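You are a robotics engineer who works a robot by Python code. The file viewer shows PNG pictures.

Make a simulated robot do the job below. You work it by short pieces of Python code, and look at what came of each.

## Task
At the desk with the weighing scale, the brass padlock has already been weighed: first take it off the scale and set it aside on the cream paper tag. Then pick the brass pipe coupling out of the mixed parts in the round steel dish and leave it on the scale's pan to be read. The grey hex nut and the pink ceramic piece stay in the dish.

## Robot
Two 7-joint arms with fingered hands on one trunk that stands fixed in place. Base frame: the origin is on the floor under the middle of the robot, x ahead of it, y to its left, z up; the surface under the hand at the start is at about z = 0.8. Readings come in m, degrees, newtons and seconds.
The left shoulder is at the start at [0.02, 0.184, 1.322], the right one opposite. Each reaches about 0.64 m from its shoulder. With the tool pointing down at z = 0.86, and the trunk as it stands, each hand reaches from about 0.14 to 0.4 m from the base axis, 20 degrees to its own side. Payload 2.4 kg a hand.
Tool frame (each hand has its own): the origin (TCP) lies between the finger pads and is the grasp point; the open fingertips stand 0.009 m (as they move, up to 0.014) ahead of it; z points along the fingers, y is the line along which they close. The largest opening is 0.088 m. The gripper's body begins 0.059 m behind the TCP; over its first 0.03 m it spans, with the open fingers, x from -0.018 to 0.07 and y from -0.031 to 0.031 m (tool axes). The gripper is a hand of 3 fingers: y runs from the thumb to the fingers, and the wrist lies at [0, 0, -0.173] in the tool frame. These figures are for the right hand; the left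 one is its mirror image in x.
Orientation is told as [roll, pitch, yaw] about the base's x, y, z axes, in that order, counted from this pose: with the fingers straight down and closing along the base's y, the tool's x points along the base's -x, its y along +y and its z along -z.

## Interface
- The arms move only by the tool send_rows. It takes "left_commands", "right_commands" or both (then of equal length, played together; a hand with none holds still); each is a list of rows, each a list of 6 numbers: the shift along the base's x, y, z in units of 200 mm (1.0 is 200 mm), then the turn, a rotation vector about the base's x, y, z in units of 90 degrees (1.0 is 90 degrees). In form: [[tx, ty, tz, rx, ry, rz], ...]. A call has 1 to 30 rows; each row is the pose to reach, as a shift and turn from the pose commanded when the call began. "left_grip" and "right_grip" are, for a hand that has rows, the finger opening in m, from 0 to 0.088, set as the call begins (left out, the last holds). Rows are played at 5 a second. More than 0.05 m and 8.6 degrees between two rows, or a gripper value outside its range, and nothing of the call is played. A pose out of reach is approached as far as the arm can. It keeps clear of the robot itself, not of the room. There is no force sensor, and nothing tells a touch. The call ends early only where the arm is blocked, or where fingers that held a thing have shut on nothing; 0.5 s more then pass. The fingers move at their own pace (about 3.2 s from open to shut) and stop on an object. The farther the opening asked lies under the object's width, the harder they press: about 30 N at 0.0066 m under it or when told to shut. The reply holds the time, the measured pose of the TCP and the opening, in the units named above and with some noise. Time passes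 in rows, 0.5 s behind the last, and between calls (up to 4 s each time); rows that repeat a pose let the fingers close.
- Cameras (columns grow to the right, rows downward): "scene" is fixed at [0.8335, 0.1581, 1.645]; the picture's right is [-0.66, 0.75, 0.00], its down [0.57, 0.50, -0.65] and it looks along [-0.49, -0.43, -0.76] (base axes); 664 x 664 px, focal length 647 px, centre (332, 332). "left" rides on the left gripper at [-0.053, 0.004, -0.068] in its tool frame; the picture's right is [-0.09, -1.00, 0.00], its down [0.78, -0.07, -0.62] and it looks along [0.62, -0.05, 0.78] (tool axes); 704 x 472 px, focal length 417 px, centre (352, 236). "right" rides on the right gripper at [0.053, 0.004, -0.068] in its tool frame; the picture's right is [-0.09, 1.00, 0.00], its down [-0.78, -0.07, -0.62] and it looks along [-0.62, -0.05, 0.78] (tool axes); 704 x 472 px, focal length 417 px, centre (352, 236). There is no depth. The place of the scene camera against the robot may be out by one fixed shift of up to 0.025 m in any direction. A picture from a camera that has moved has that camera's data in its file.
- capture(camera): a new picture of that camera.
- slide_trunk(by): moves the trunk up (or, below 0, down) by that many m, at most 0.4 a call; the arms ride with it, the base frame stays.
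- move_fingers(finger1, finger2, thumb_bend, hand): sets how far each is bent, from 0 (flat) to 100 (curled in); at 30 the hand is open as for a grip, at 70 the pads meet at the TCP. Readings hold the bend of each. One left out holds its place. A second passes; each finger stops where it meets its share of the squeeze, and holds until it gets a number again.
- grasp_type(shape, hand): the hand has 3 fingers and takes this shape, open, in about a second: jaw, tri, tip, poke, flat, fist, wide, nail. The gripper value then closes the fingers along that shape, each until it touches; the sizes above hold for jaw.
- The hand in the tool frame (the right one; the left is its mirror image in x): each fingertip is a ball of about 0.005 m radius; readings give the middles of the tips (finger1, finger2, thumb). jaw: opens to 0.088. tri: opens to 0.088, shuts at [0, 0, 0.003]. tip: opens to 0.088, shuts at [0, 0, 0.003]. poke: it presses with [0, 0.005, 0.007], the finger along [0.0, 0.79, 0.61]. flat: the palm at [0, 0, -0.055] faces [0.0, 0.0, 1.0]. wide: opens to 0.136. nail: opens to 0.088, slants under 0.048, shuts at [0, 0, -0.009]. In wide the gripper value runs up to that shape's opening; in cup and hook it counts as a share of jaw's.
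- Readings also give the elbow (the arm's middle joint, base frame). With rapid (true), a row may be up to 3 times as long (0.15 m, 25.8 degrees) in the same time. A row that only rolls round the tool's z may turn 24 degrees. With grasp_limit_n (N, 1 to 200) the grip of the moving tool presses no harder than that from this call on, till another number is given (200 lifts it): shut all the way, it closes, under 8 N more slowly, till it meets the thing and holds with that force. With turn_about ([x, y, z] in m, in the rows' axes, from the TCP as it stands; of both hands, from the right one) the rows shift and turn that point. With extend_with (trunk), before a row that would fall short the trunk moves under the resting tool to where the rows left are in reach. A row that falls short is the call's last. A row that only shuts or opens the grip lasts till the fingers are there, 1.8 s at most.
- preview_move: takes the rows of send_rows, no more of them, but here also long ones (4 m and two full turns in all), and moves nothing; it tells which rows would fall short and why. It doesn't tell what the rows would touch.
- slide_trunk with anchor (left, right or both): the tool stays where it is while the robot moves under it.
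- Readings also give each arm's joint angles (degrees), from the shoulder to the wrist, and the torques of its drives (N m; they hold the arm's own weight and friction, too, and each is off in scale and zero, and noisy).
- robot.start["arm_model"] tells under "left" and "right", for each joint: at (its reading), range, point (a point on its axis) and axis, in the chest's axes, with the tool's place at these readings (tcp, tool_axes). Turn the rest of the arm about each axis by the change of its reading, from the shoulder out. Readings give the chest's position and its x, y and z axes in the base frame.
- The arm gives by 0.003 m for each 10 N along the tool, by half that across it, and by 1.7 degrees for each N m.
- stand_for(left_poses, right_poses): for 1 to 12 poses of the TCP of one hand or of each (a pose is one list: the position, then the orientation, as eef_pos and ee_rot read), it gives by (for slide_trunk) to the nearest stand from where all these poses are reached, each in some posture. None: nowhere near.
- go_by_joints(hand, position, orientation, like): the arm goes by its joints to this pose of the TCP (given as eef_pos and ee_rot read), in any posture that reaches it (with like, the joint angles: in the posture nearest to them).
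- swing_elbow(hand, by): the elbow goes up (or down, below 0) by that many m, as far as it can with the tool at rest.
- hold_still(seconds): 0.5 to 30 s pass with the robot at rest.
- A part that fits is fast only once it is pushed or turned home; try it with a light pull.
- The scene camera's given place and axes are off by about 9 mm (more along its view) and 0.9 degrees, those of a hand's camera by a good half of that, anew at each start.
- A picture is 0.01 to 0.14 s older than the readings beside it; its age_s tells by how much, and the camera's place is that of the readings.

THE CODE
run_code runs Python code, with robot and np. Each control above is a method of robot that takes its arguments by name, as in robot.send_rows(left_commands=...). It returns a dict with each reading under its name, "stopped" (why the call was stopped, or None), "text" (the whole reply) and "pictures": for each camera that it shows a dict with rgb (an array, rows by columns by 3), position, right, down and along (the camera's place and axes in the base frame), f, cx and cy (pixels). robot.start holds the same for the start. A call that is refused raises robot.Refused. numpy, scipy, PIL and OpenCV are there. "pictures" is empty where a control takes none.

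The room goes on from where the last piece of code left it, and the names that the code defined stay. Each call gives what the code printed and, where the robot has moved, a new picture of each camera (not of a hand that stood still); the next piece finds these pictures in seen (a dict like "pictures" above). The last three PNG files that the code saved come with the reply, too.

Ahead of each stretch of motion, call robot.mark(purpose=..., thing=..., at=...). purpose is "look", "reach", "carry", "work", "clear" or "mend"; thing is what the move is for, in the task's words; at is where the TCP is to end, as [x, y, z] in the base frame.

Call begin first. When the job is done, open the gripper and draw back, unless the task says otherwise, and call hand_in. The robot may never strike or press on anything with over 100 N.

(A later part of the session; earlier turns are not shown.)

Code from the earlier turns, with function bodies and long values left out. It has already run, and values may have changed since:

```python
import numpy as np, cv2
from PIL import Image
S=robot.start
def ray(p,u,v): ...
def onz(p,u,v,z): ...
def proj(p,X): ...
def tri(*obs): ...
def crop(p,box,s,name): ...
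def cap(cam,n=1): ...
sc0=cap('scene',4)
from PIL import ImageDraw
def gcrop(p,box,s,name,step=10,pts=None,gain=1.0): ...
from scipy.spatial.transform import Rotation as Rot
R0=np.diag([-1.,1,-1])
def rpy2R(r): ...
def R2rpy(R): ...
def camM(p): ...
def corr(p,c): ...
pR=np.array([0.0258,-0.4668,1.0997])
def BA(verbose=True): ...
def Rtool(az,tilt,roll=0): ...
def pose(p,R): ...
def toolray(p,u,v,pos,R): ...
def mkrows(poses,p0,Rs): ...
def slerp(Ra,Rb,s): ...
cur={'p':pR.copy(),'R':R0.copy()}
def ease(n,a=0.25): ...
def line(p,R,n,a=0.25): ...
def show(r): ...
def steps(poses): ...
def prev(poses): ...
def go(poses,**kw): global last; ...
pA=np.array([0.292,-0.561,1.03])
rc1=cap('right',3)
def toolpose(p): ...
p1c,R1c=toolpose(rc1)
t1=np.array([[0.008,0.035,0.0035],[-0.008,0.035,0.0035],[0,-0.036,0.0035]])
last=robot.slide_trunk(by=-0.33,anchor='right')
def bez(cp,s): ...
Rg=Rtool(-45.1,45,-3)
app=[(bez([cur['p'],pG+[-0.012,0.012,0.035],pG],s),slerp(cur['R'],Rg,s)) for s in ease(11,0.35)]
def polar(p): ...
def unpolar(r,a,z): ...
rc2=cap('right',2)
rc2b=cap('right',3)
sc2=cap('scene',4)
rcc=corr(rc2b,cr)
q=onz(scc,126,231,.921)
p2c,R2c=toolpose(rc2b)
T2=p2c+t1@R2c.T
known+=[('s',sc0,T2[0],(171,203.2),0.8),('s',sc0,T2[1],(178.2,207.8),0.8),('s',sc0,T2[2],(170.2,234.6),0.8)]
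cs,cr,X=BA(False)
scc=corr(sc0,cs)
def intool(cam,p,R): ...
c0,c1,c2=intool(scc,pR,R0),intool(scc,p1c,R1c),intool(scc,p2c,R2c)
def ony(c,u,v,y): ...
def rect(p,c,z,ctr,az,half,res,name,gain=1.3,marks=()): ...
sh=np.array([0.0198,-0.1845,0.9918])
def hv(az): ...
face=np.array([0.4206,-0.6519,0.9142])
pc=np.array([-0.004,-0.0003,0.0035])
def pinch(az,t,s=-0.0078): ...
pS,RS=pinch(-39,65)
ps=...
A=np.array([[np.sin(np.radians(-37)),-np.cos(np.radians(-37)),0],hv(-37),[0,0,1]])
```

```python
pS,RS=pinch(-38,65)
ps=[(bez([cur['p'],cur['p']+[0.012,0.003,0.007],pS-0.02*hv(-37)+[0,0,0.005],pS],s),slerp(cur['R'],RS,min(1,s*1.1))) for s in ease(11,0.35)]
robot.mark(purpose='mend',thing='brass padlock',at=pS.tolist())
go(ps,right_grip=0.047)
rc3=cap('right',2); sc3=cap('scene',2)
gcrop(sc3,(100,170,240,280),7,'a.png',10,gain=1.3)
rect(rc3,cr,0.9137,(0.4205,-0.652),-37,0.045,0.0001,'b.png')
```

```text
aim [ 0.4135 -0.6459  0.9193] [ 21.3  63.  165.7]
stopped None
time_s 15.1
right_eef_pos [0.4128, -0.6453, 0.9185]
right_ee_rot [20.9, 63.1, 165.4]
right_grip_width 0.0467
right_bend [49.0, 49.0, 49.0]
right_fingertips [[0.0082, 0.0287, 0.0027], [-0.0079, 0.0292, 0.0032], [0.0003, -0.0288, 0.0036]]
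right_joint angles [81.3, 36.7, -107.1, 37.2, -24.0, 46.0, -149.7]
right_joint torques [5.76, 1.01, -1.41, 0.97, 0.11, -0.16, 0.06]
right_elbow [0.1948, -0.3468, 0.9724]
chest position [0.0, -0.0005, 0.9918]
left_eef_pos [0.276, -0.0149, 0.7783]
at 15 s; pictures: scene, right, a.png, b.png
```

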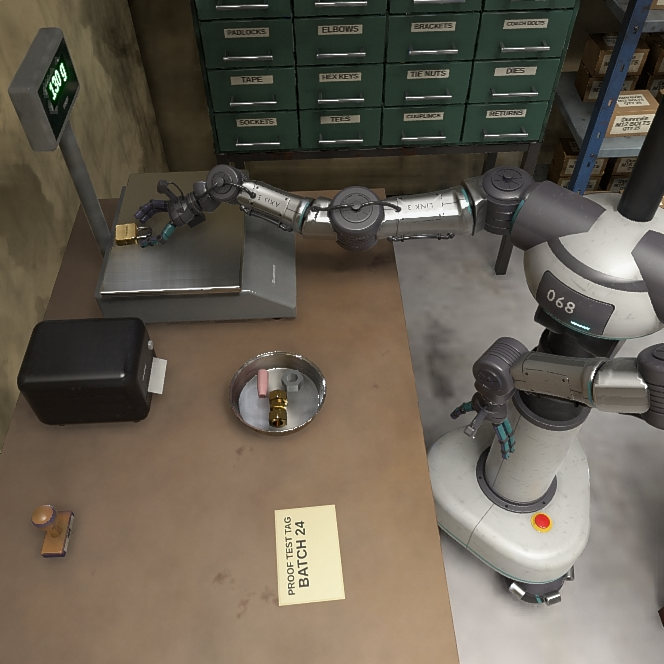

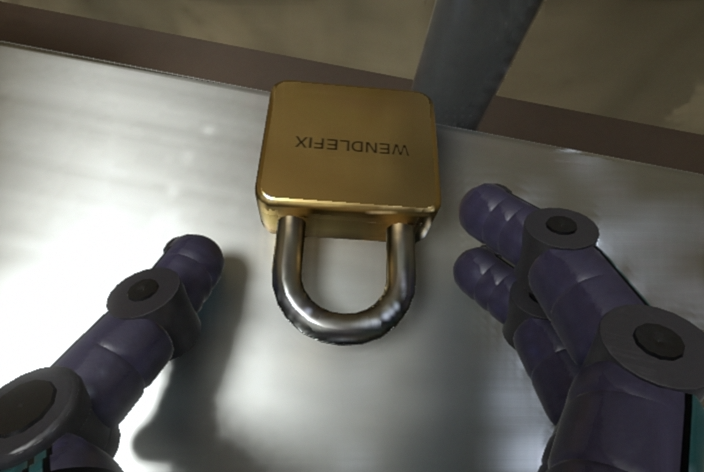

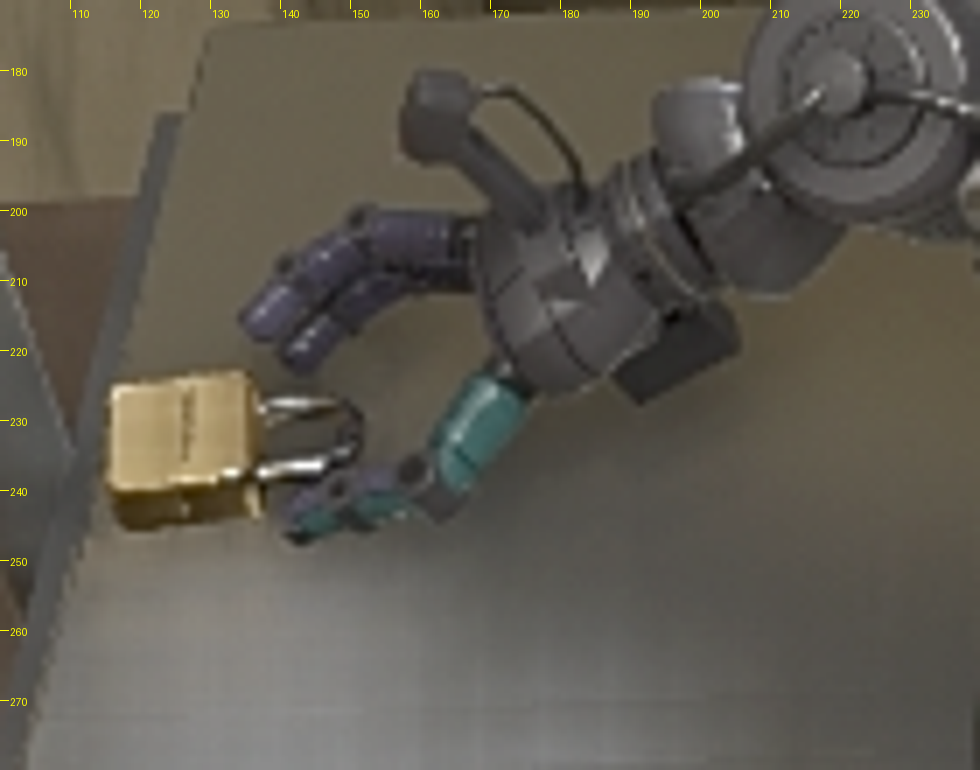

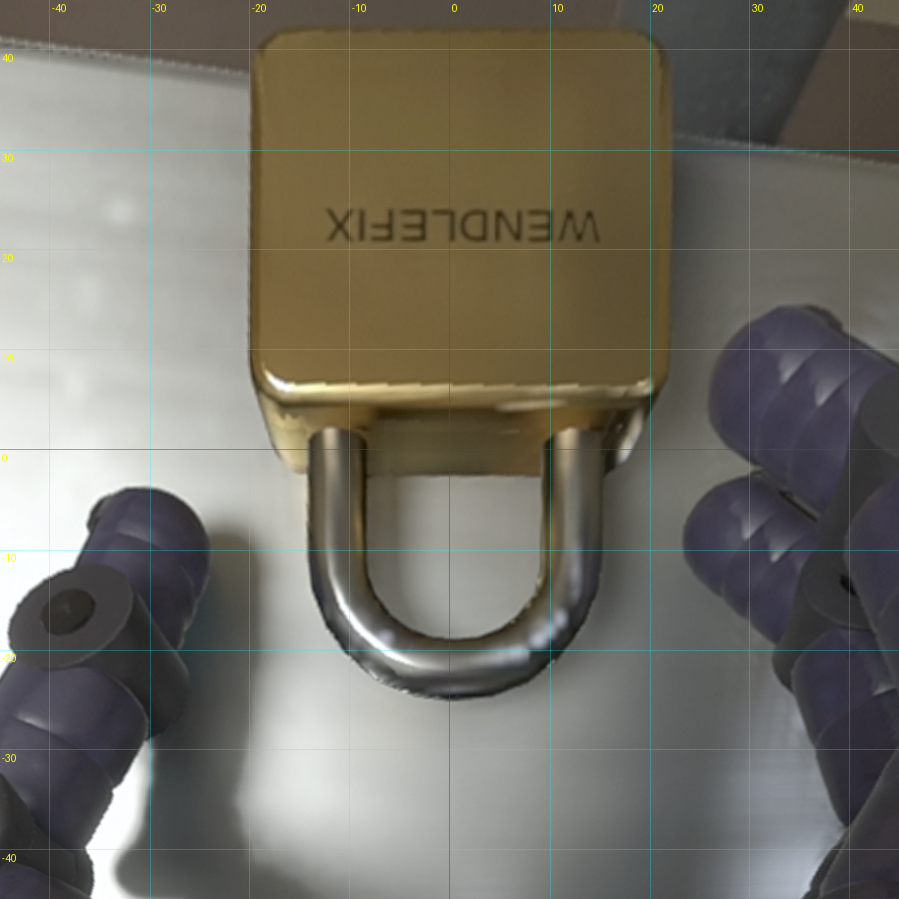

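```python
rt=np.array([np.sin(np.radians(-37)),-np.cos(np.radians(-37)),0])
pS2=pS+0.0027*hv(-37)+0.0008*rt+[0,0,0.0004]
robot.mark(purpose='mend',thing='brass padlock',at=pS2.tolist())
go([((pS+pS2)/2,RS)]+[(pS2,RS)]*5,right_grip=0.02,grasp_limit_n=7)
rc4=cap('right',2); sc4=cap('scene',2)
gcrop(sc4,(100,170,240,280),7,'a.png',10,gain=1.3)
rect(rc4,cr,0.9137,(0.4205,-0.652),-37,0.045,0.0001,'b.png')
```

```text
aim [ 0.4151 -0.6482  0.9197] [ 21.3  63.  165.7]
stopped None
time_s 16.8
right_eef_pos [0.4149, -0.648, 0.9189]
right_ee_rot [20.9, 63.1, 165.4]
right_grip_width 0.025
right_bend [62.0, 58.0, 59.0]
right_fingertips [[0.0083, 0.0147, 0.0033], [-0.008, 0.0185, 0.0023], [0.0, -0.0166, 0.0016]]
right_joint angles [82.1, 38.5, -107.6, 33.2, -24.9, 44.1, -148.4]
right_joint torques [5.28, 1.03, -1.11, 1.0, 0.12, -0.16, 0.0]
right_elbow [0.1912, -0.3538, 0.9735]
chest position [0.0001, -0.0003, 0.9918]
left_eef_pos [0.276, -0.0148, 0.7782]
at 17 s; pictures: scene, right, a.png, b.png
```

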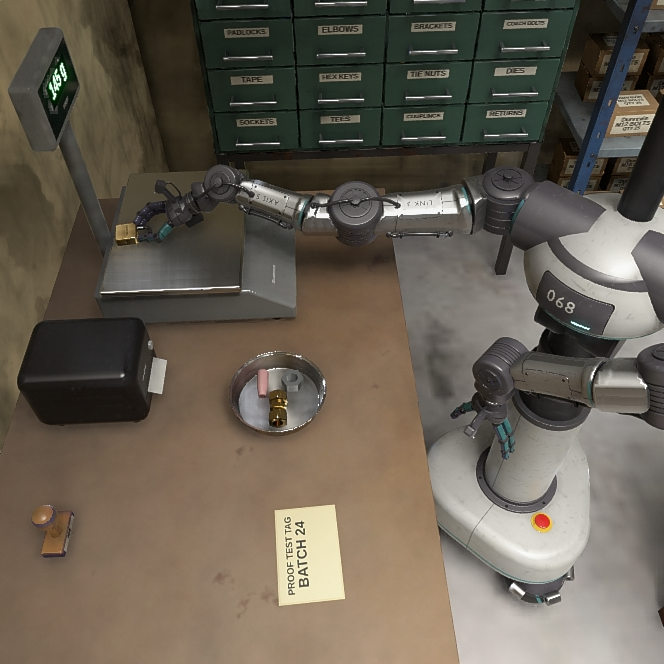

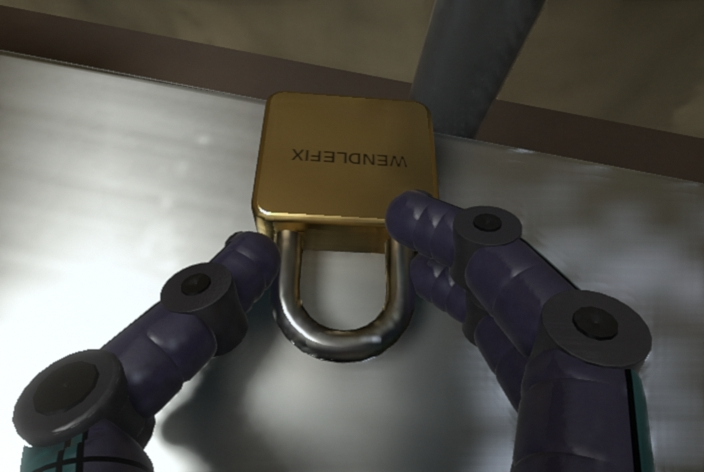

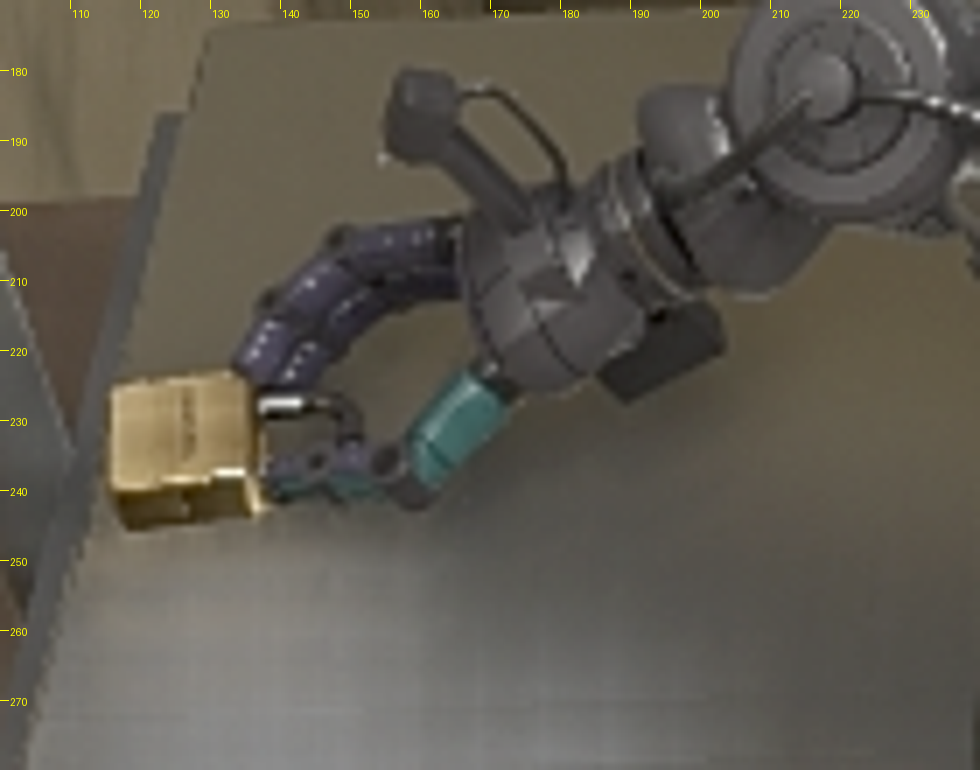

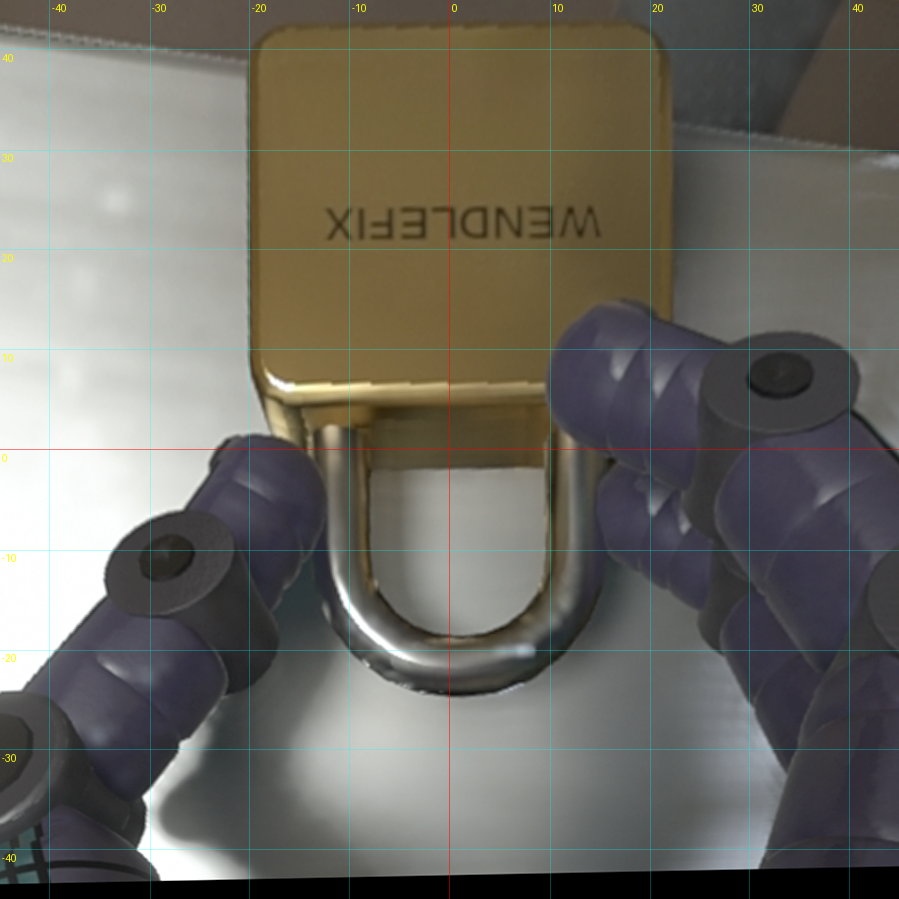

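```python
pD=pS2-0.068*hv(-37)+[0,0,0.0003]
ps=line(pD,RS,10,0.3); r=prev(ps)
if 'short' not in r['text']:
    robot.mark(purpose='mend',thing='brass padlock',at=pD.tolist())
    go(ps)
    rc5=cap('right',2); sc5=cap('scene',2)
    gcrop(sc5,(140,170,280,280),7,'a.png',10,gain=1.3)
    f5=np.array([0.4205,-0.652,0.9137])-0.068*hv(-37)
    rect(rc5,cr,0.9137,f5,-37,0.045,0.0001,'b.png')
```

```text
(np.float64(0.009714380251640863), np.float64(0.0)) every row is in reach
right fingertips at the last pose, as now bent (base frame): [[0.358, -0.621, 0.929], [0.349, -0.623, 0.915], [0.371, -0.594, 0.917]]
aim [ 0.3608 -0.6073  0.92  ] [ 21.3  63.  165.7]
stopped None
time_s 19.3
right_eef_pos [0.3618, -0.6069, 0.9209]
right_ee_rot [20.9, 63.1, 165.3]
right_grip_width 0.0211
right_bend [64.0, 57.0, 61.0]
right_fingertips [[0.0081, 0.012, 0.0028], [-0.0083, 0.019, 0.0043], [0.0007, -0.0171, 0.0022]]
right_joint angles [70.8, 21.9, -107.9, 77.9, -13.7, 69.5, -155.6]
right_joint torques [5.2, 2.11, -1.87, 0.62, 0.04, -0.02, 0.0]
right_elbow [0.2258, -0.2949, 0.9299]
chest position [0.0001, -0.0003, 0.9921]
left_eef_pos [0.2761, -0.0148, 0.7775]
at 19 s; pictures: scene, right, a.png, b.png
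```

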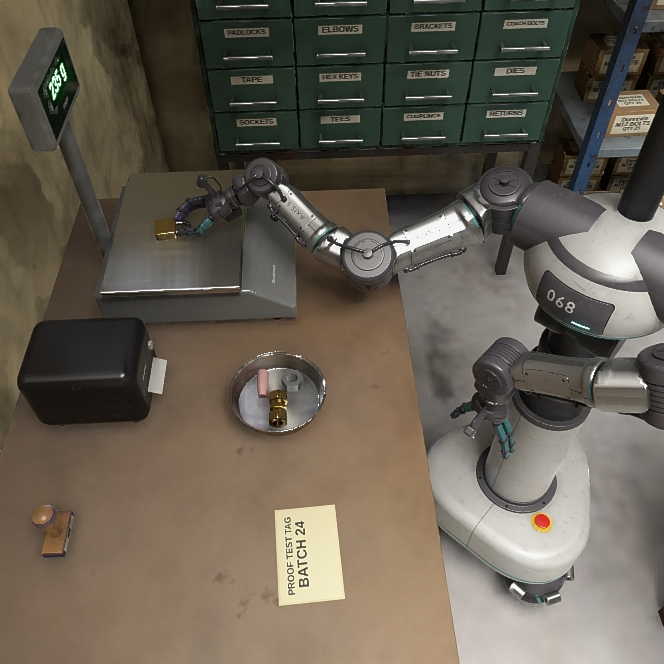

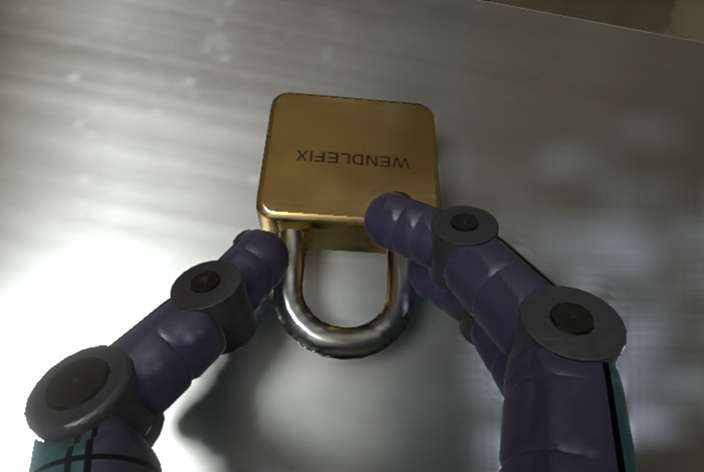

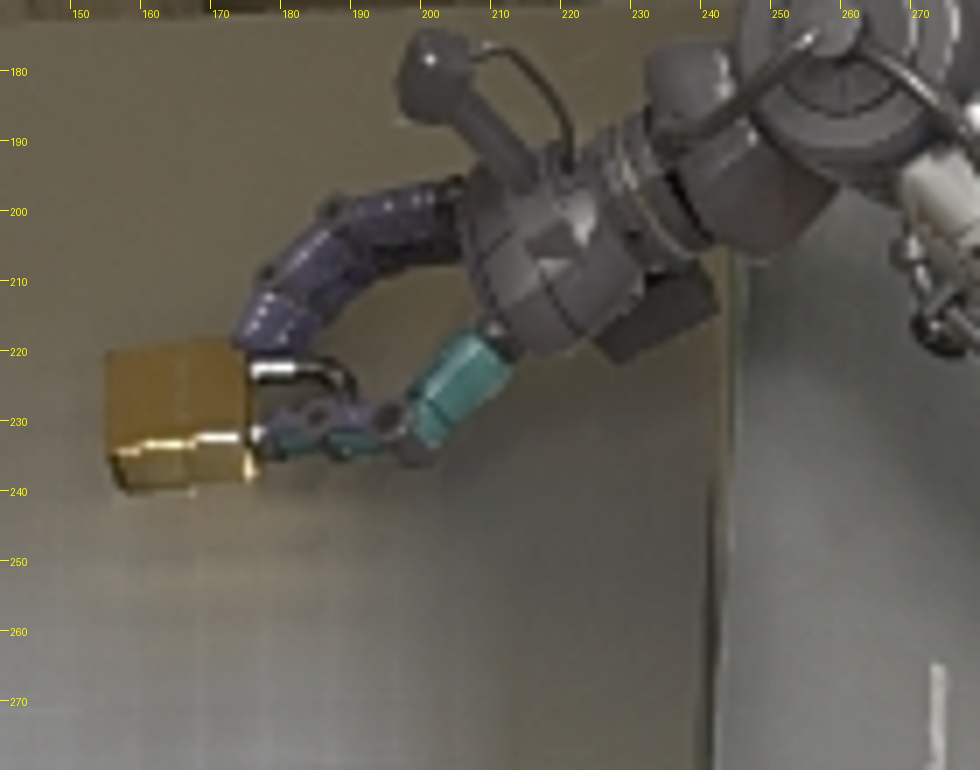

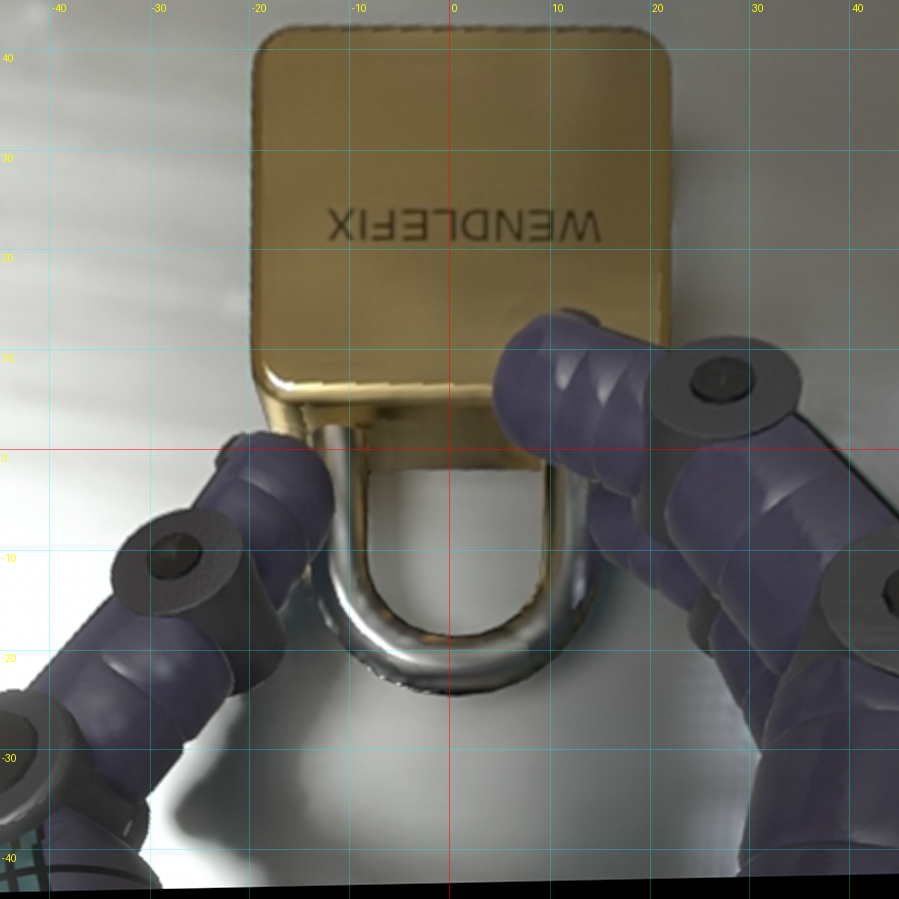

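```python
def Rpin(az,t,r=-9.5): return Rtool(az,t)@Rot.from_euler('z',r,degrees=True).as_matrix()
RB=Rpin(-37.3,56)
cB=f5+0.0006*rt+(0.001+0.0155)*hv(-37); cB[2]=0.9138
pB=cB-RB@pc
c0_=cur['p']+cur['R']@pc
n=12; ps=[]
sr=np.r_[0,0,ease(9,0.4),1]; sp=np.r_[np.zeros(5),ease(7,0.45)]
for a,b in zip(sr,sp):
    R=slerp(cur['R'],RB,a); ps.append((c0_+(cB-c0_)*b-R@pc,R))
print(pB,np.linalg.norm(pB-0.173*RB[:,2]-sh),[(pB+RB@q)[2].round(4) for q in ([0,-0.024,.0035],[-0.008,0.0235,.0035],[0.008,0.0235,.0035],[0,-0.033,.0035])])
r=prev(ps)
if 'short' not in r['text']:
    robot.mark(purpose='reach',thing='brass padlock',at=pB.tolist())
    go(ps,right_grip=0.054,grasp_limit_n=18)
    rc6=cap('right',2); sc6=cap('scene',2)
    gcrop(sc6,(130,170,270,280),7,'a.png',10,gain=1.3)
    rect(rc6,cr,0.9137,f5,-37,0.045,0.0001,'b.png')
```

```text
[ 0.37869869 -0.6207912   0.9190689 ] 0.4272857199881863 [np.float64(0.9138), np.float64(0.9138), np.float64(0.9269), np.float64(0.9126)]
(np.float64(0.005677223975538927), np.float64(1.674844375899246)) every row is in reach
right fingertips at the last pose, as now bent (base frame): [[0.378, -0.633, 0.926], [0.367, -0.636, 0.913], [0.389, -0.608, 0.915]]
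aim [ 0.3787 -0.6208  0.9191] [ 13.7  54.9 159.4]
stopped None
time_s 23.2
right_eef_pos [0.379, -0.6194, 0.9183]
right_ee_rot [13.6, 54.8, 159.2]
right_grip_width 0.054
right_bend [46.0, 45.0, 46.0]
right_fingertips [[0.0079, 0.0313, 0.0027], [-0.0084, 0.0324, 0.0043], [0.0004, -0.0332, 0.0035]]
right_joint angles [76.9, 30.0, -113.0, 58.9, -24.5, 67.7, -146.0]
right_joint torques [5.63, 1.58, -1.61, 1.19, 0.22, -0.15, -0.01]
right_elbow [0.2103, -0.3285, 0.9586]
chest position [0.0001, -0.0004, 0.9921]
left_eef_pos [0.2761, -0.0148, 0.7776]
at 23 s; pictures: scene, right, a.png, b.png
```

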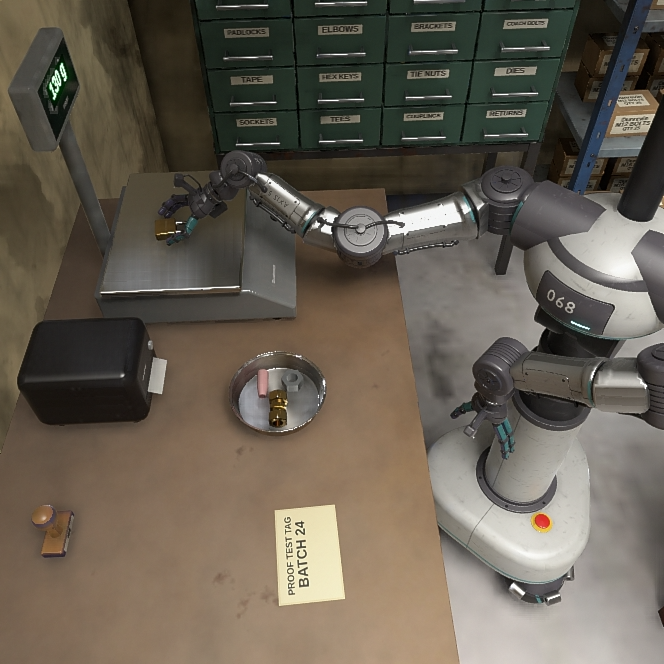

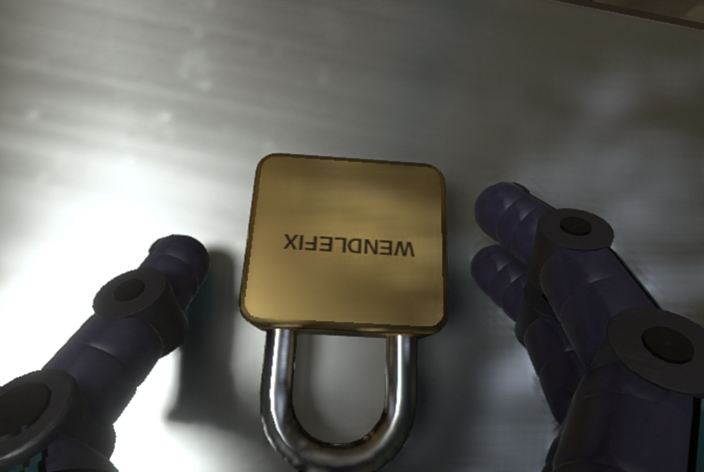

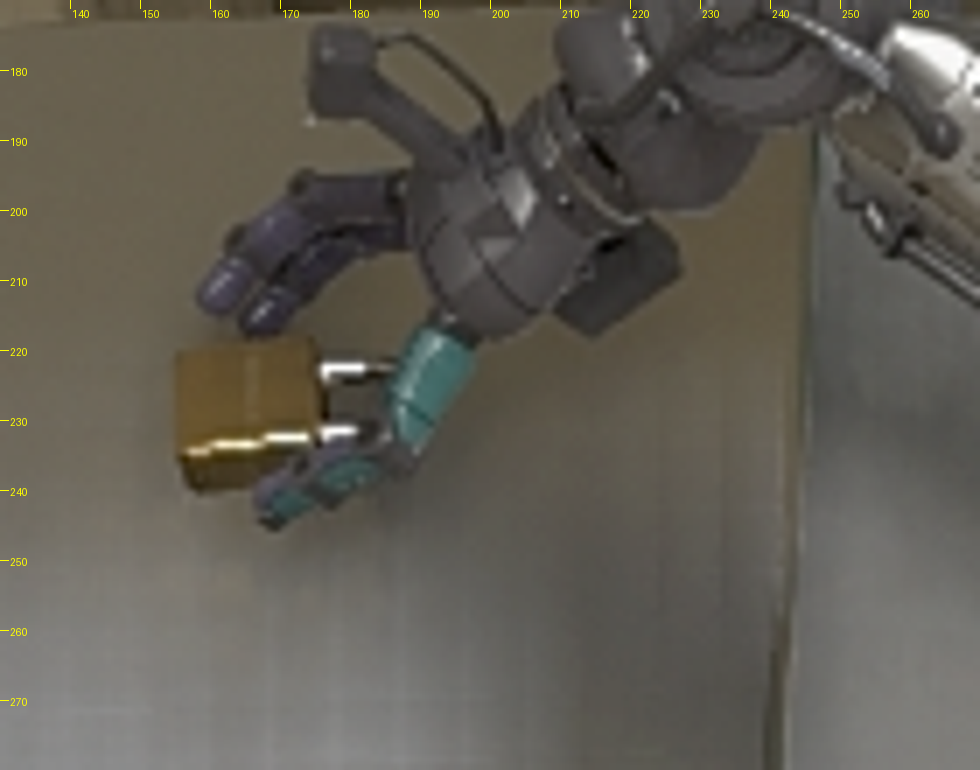

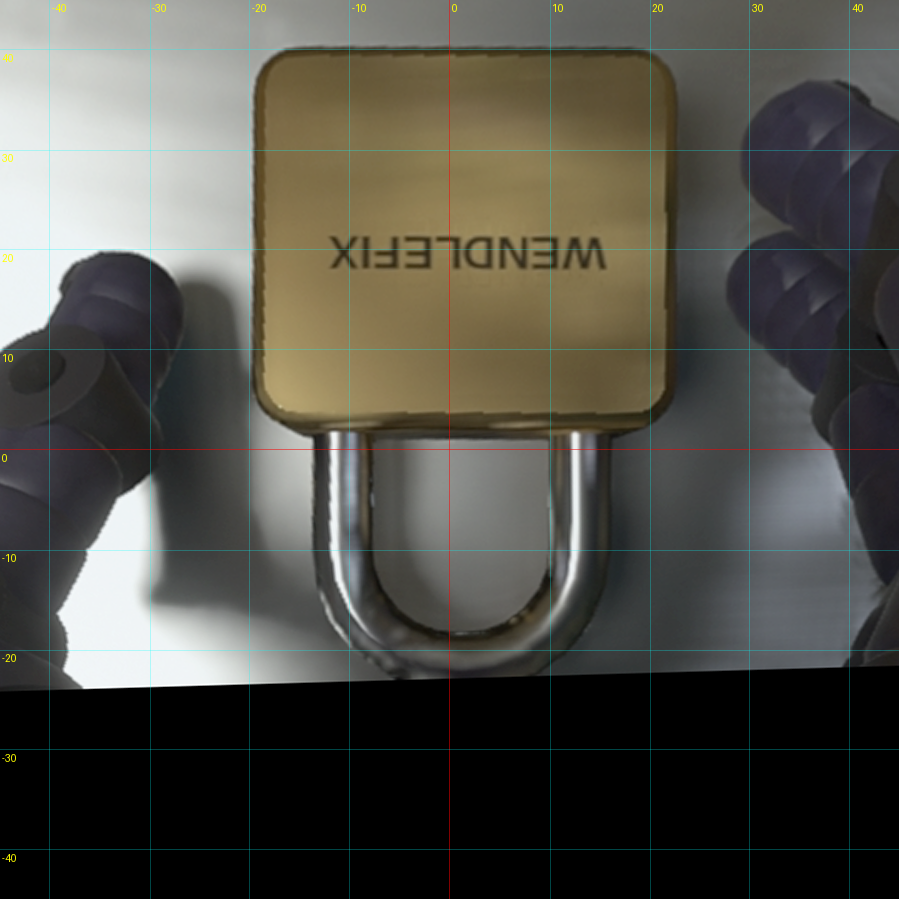

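```python
pB2=pB+0.002*hv(-37)+0.0008*rt+[0,0,0.0003]
robot.mark(purpose='reach',thing='brass padlock',at=pB2.tolist())
go([(pB2,RB)]*4,right_grip=0.028,grasp_limit_n=18)
stG=last
rc7=cap('right',2); sc7=cap('scene',2)
gcrop(sc7,(130,170,270,280),7,'a.png',10,gain=1.3)
rect(rc7,cr,0.9137,f5,-37,0.045,0.0001,'b.png')
```

```text
aim [ 0.3798 -0.6226  0.9194] [ 13.7  54.9 159.4]
stopped None
time_s 24.5
right_eef_pos [0.3797, -0.6217, 0.9194]
right_ee_rot [13.6, 54.8, 159.2]
right_grip_width 0.0285
right_bend [72.0, 50.0, 58.0]
right_fingertips [[0.0085, 0.0047, -0.0007], [-0.0083, 0.0287, 0.0037], [0.0, -0.0175, 0.0013]]
right_joint angles [77.2, 30.6, -113.2, 57.5, -24.7, 67.0, -145.6]
right_joint torques [5.4, 1.4, -1.88, 1.25, 0.22, -0.23, 0.01]
right_elbow [0.2118, -0.3289, 0.9603]
chest position [0.0001, -0.0004, 0.9921]
left_eef_pos [0.2761, -0.0149, 0.7776]
at 24 s; pictures: scene, right, a.png, b.png
```

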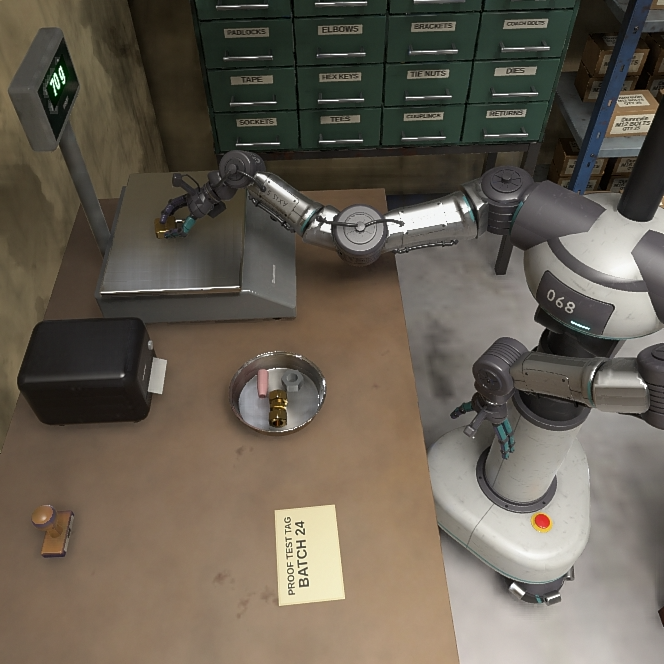

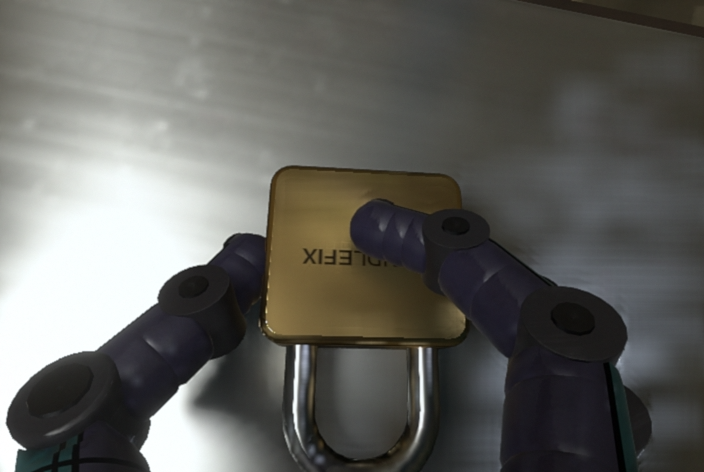

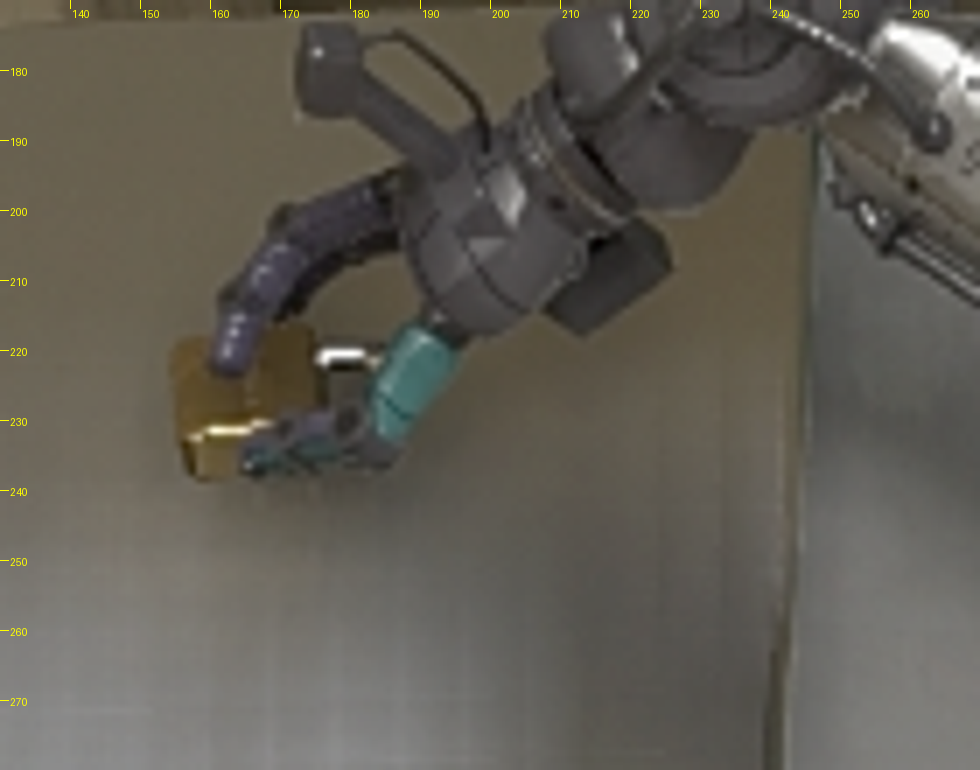

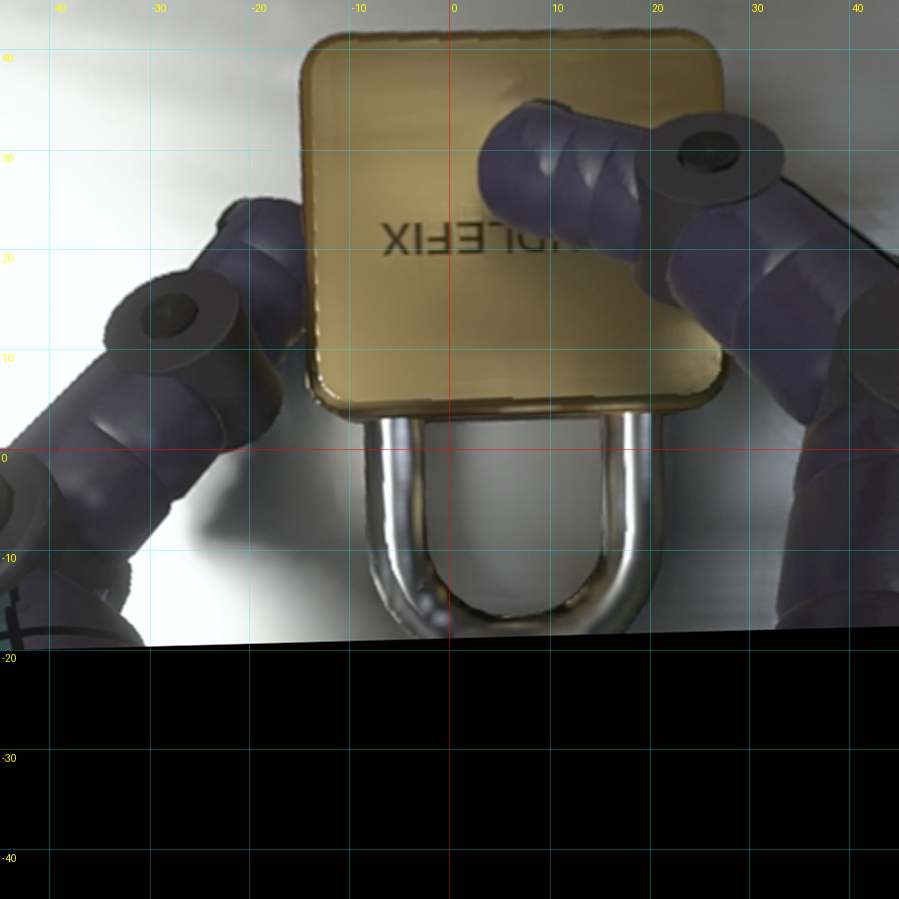

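```python
pU=pB2+[0,0.004,0.035]
robot.mark(purpose='carry',thing='brass padlock',at=[0.605,-0.075,0.815])
go([(bez([pB2,pB2+[0,0,0.02],pU],s),RB) for s in ease(5,0.4)])
rc8=cap('right',2); sc8=cap('scene',2)
gcrop(sc8,(130,150,270,260),7,'a.png',10,gain=1.3)
```

```text
aim [ 0.3798 -0.6186  0.9544] [ 13.7  54.9 159.4]
stopped None
time_s 26.2
right_eef_pos [0.3808, -0.6184, 0.9545]
right_ee_rot [13.6, 54.8, 159.2]
right_grip_width 0.0285
right_bend [64.0, 51.0, 58.0]
right_fingertips [[0.0078, 0.0124, 0.0019], [-0.0089, 0.0262, 0.0034], [0.0, -0.0217, 0.0034]]
right_joint angles [82.5, 31.2, -117.5, 57.0, -27.9, 70.2, -143.3]
right_joint torques [6.37, 1.31, -2.11, 1.09, 0.24, -0.34, 0.05]
right_elbow [0.2144, -0.3255, 0.9804]
chest position [0.0001, -0.0005, 0.9921]
left_eef_pos [0.2761, -0.0149, 0.7776]
at 26 s; pictures: scene, right, a.png
```

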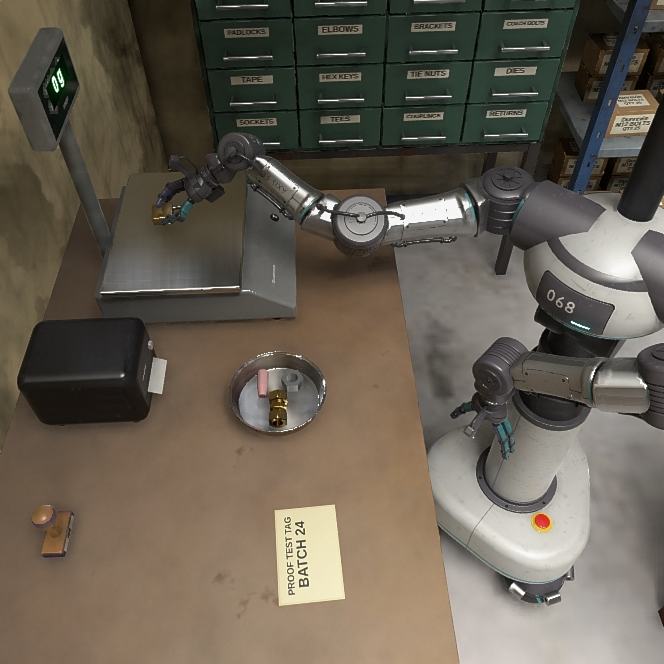

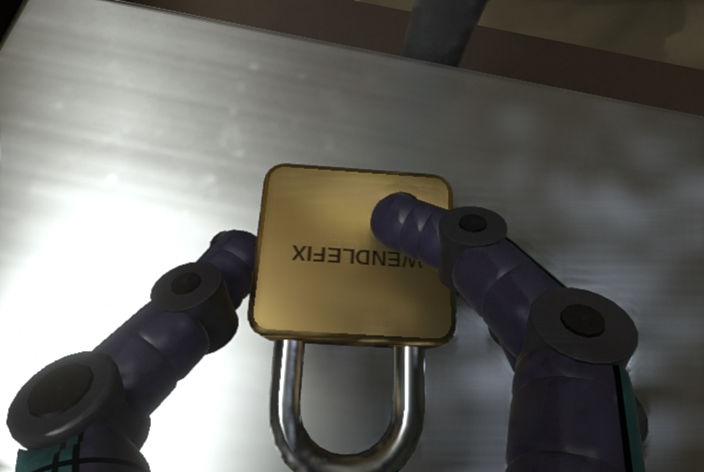

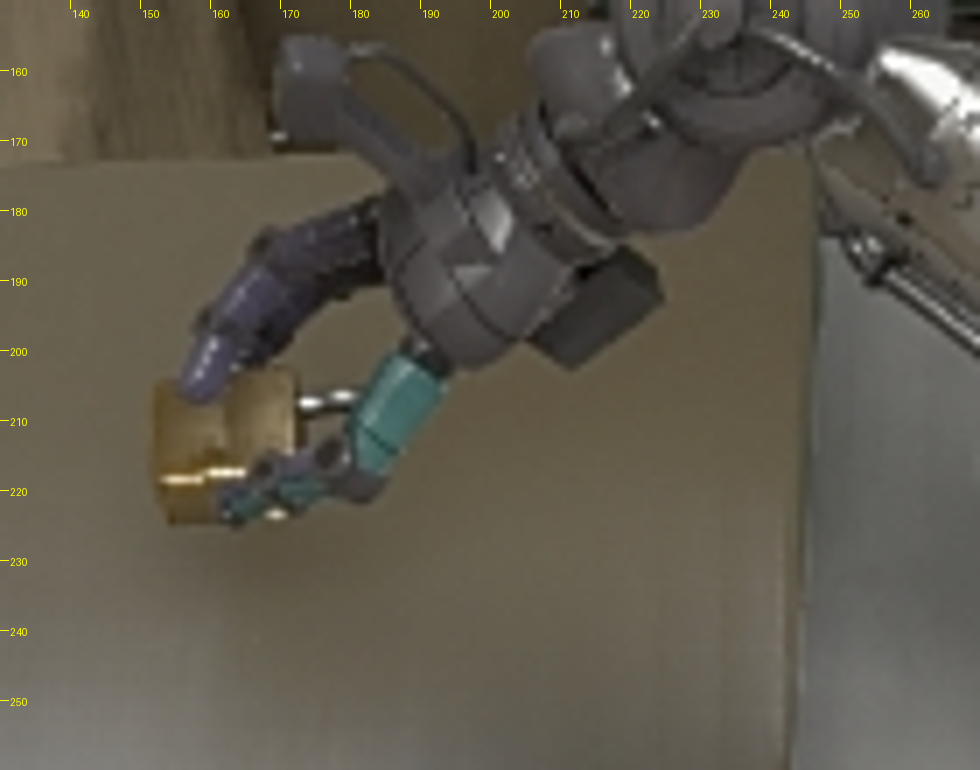

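```python
b=onz(scc,146,421,.8); print('printer foot',b,polar(b),[(z,proj(scc,[b[0],b[1],z]).round(0)) for z in (.86,.88,.9,.92)])
for uv in [(139,320),(134,388),(145,350)]: q=onz(scc,*uv,.895); print(q,polar(q))
TAG=np.array([onz(scc,*a,.8) for a in [(274.5,510),(335,504.3),(345.2,598.8),(279,606)]]); tc=TAG.mean(0); print(tc,polar(tc))
RT=Rpin(12,56)
pT=np.array([tc[0],tc[1],0.8135])+0.002*hv(12)
pH=pT+[-0.004,-0.012,0.06]
r0,a0=polar(cur['p']); r1,a1=polar(pH)
car=[]
for s in ease(22,0.3):
    r_,a_,z_=bez([(r0,a0,cur['p'][2]),(r0-0.012,a0+14,0.985),(r0+0.005,a1-12,0.985),(r1,a1,pH[2])],s)
    car.append((unpolar(r_,a_,z_),slerp(RB,RT,(a_-a0)/(a1-a0))))
for p,R in car: print(p.round(3),np.round(polar(p),3),np.linalg.norm(p-0.173*R[:,2]-sh).round(3))
print(np.linalg.norm(pT-0.173*RT[:,2]-sh))
prev(car+[((pH+pT)/2,RT),(pT,RT)])
```

```text
printer foot [ 0.61976547 -0.41063561  0.8       ] (np.float64(0.6411675877656202), np.float64(-20.652147431103952)) [(0.86, array([137., 399.])), (0.88, array([134., 392.])), (0.9, array([130., 384.])), (0.92, array([127., 376.]))]
[ 0.53483189 -0.50448248  0.895     ] (np.float64(0.6063387101336406), np.float64(-31.85213599513233))
[ 0.6192188 -0.4043441  0.895    ] (np.float64(0.6384624696355814), np.float64(-20.141123027988442))
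[ 0.56555716 -0.44892538  0.895     ] (np.float64(0.6064418046530795), np.float64(-25.850701194238706))
[ 0.60124075 -0.07958054  0.8       ] (np.float64(0.5908311451944122), np.float64(10.228800336670753))
[ 0.381 -0.617  0.955] [  0.564 -50.124] 0.429
[ 0.386 -0.613  0.956] [  0.563 -49.483] 0.429
[ 0.394 -0.605  0.958] [  0.563 -48.362] 0.429
[ 0.405 -0.593  0.961] [  0.562 -46.684] 0.428
[ 0.421 -0.577  0.964] [  0.561 -44.359] 0.427
[ 0.441 -0.554  0.967] [  0.56  -41.288] 0.427
[ 0.464 -0.525  0.97 ] [  0.56  -37.435] 0.427
[ 0.488 -0.492  0.972] [  0.56  -33.234] 0.427
[ 0.511 -0.455  0.972] [  0.561 -28.856] 0.427
[ 0.532 -0.417  0.97 ] [  0.562 -24.369] 0.428
[ 0.551 -0.376  0.967] [  0.564 -19.84 ] 0.429
[ 0.566 -0.334  0.962] [  0.566 -15.337] 0.43
[ 0.578 -0.292  0.956] [  0.569 -10.926] 0.431
[ 0.587 -0.251  0.947] [ 0.572 -6.674] 0.432
[ 0.594 -0.211  0.936] [ 0.575 -2.65 ] 0.434
[ 0.597 -0.175  0.923] [0.578 0.982] 0.436
[ 0.599 -0.146  0.91 ] [0.58  3.825] 0.438
[ 0.599 -0.124  0.898] [0.583 5.938] 0.44
[ 0.599 -0.109  0.888] [0.584 7.435] 0.441
[ 0.599 -0.099  0.88 ] [0.586 8.418] 0.443
[ 0.599 -0.093  0.875] [0.587 8.973] 0.444
[ 0.599 -0.091  0.874] [0.587 9.151] 0.444
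0.45683590926159273
(np.float64(0.044737989600368185), np.float64(3.7536751046608896)) every row is in reach
right fingertips at the last pose, as now bent (base frame): [[0.612, -0.087, 0.821], [0.61, -0.104, 0.808], [0.599, -0.058, 0.809]]
at 26 s; pictures: scene
```

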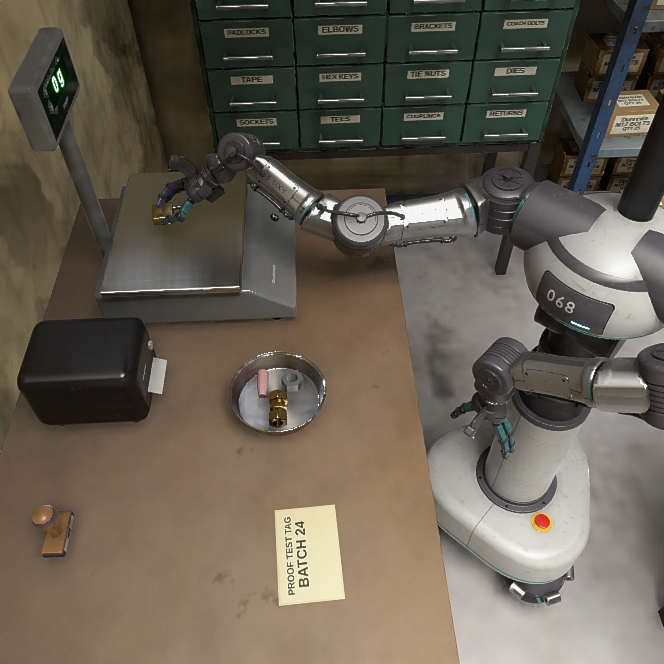

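```python
am=S['arm_model']['right']; chest=np.array([0.0001,-0.0004,0.9921])
def fk(q,m=am):
    R=np.eye(3); t=np.zeros(3); pts=[]; axs=[]
    for i in range(7):
        P_=R@m['point'][i]+t; a=R@np.array(m['axis'][i]); a/=np.linalg.norm(a); pts.append(P_); axs.append(a)
        Q=Rot.from_rotvec(a*np.radians(q[i]-m['at'][i])).as_matrix(); R=Q@R; t=Q@(t-P_)+P_
    return R@m['tcp']+t+chest,R@R0,np.array(pts)+chest,np.array(axs)
def simik(q,poses):
    q=np.array(q,float); out=[]
    for p,R in poses:
        for it in range(30):
            t,Rt,pts,axs=fk(q); e=np.r_[p-t,Rot.from_matrix(R@Rt.T).as_rotvec()]
            J=np.vstack([np.cross(axs,t-pts).T,axs.T]); q+=np.degrees(J.T@np.linalg.solve(J@J.T+1e-6*np.eye(6),e))*0.3
        out.append((q.copy(),fk(q)[2]))
    return out
o=simik(S['right_joint angles'],[(pR+(pA-pR)*s,slerp(R0,Rg,s)) for s in np.linspace(0,1,20)]) if False else None
o=simik([96.0,20.0,-125.4,83.3,-55.2,94.5,-139.3],app); print('check vs [85.8, 32.2, -112.9, 49.7, -47.7, 67.3, -125.7]',o[-1][0].round(1))
RT=Rpin(11,56)
pH=pT+[0.003,-0.012,0.055]
r0,a0=polar(cur['p']); r1,a1=polar(pH)
car=[]
for s in ease(22,0.3):
    r_,a_,z_=bez([(r0,a0,cur['p'][2]),(r0,a0+14,0.98),(r1-0.004,a1-12,0.97),(r1,a1,pH[2])],s)
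    car.append((unpolar(r_,a_,z_),slerp(RB,RT,(a_-a0)/(a1-a0))))
lw=np.array([0.276,-0.015,0.9506])
for (p,R),(q,pts) in zip(car+[(pT,RT)],simik(last['right_joint angles'],car+[(pT,RT)])):
    print(p.round(3),np.linalg.norm(p-0.173*R[:,2]-sh).round(3),q.round(0),pts[3].round(3),np.linalg.norm(pts[3]-lw).round(3))
prev(car+[(pT,RT)]);
```

```text
check vs [85.8, 32.2, -112.9, 49.7, -47.7, 67.3, -125.7] [  85.5   32.3 -113.1   49.6  -47.3   67.3 -125.6]
[ 0.381 -0.617  0.955] 0.43 [  82.   31. -118.   57.  -28.   70. -143.] [ 0.213 -0.328  0.979] 0.32
[ 0.386 -0.613  0.956] 0.43 [  83.   30. -118.   57.  -28.   70. -143.] [ 0.214 -0.325  0.98 ] 0.318
[ 0.395 -0.606  0.958] 0.43 [  83.   29. -118.   57.  -28.   70. -143.] [ 0.217 -0.322  0.981] 0.314
[ 0.407 -0.595  0.96 ] 0.43 [  83.   28. -119.   56.  -29.   70. -142.] [ 0.221 -0.316  0.982] 0.308
[ 0.424 -0.58   0.962] 0.431 [  84.   26. -120.   56.  -29.   70. -141.] [ 0.226 -0.308  0.983] 0.299
[ 0.445 -0.558  0.964] 0.432 [  84.   23. -121.   55.  -29.   69. -140.] [ 0.232 -0.298  0.984] 0.288
[ 0.471 -0.53   0.966] 0.433 [  85.   19. -122.   54.  -30.   69. -139.] [ 0.239 -0.284  0.985] 0.274
[ 0.496 -0.497  0.966] 0.435 [  85.   15. -123.   53.  -30.   68. -137.] [ 0.245 -0.269  0.986] 0.259
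[ 0.521 -0.461  0.965] 0.437 [  85.   11. -124.   52.  -30.   67. -136.] [ 0.25  -0.253  0.986] 0.242
[ 0.543 -0.422  0.963] 0.439 [  85.    7. -125.   51.  -31.   66. -134.] [ 0.255 -0.236  0.986] 0.225
[ 0.563 -0.381  0.959] 0.44 [  84.    3. -126.   49.  -31.   64. -133.] [ 0.258 -0.219  0.984] 0.208
[ 0.579 -0.339  0.954] 0.442 [  84.   -1. -127.   48.  -31.   62. -131.] [ 0.26  -0.202  0.982] 0.19
[ 0.592 -0.296  0.946] 0.443 [  83.   -5. -127.   47.  -31.   61. -130.] [ 0.26  -0.184  0.979] 0.173
[ 0.601 -0.253  0.937] 0.445 [  82.   -9. -128.   45.  -32.   59. -129.] [ 0.259 -0.168  0.975] 0.156
[ 0.607 -0.213  0.927] 0.446 [  81.  -13. -129.   44.  -32.   57. -128.] [ 0.257 -0.152  0.971] 0.14
[ 0.61  -0.175  0.914] 0.447 [  79.  -16. -129.   43.  -32.   54. -127.] [ 0.254 -0.138  0.966] 0.126
[ 0.61  -0.146  0.902] 0.448 [  78.  -19. -130.   42.  -32.   52. -126.] [ 0.251 -0.127  0.961] 0.115
[ 0.609 -0.124  0.891] 0.449 [  77.  -20. -130.   41.  -32.   50. -126.] [ 0.249 -0.12   0.956] 0.108
[ 0.608 -0.109  0.881] 0.45 [  76.  -22. -130.   40.  -32.   49. -126.] [ 0.247 -0.115  0.952] 0.104
[ 0.607 -0.099  0.874] 0.451 [  75.  -22. -131.   40.  -32.   47. -126.] [ 0.245 -0.112  0.95 ] 0.101
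[ 0.606 -0.093  0.87 ] 0.451 [  75.  -23. -131.   39.  -32.   47. -126.] [ 0.244 -0.11   0.948] 0.1
[ 0.606 -0.091  0.868] 0.451 [  74.  -23. -131.   39.  -32.   46. -126.] [ 0.244 -0.109  0.947] 0.1
[ 0.603 -0.079  0.814] 0.457 [  70.  -22. -130.   32.  -32.   36. -124.] [ 0.241 -0.115  0.928] 0.108
(np.float64(0.056373752757821666), np.float64(3.675725408542378)) every row is in reach
right fingertips at the last pose, as now bent (base frame): [[0.612, -0.087, 0.821], [0.609, -0.104, 0.808], [0.6, -0.058, 0.809]]
at 26 s; pictures: scene
```

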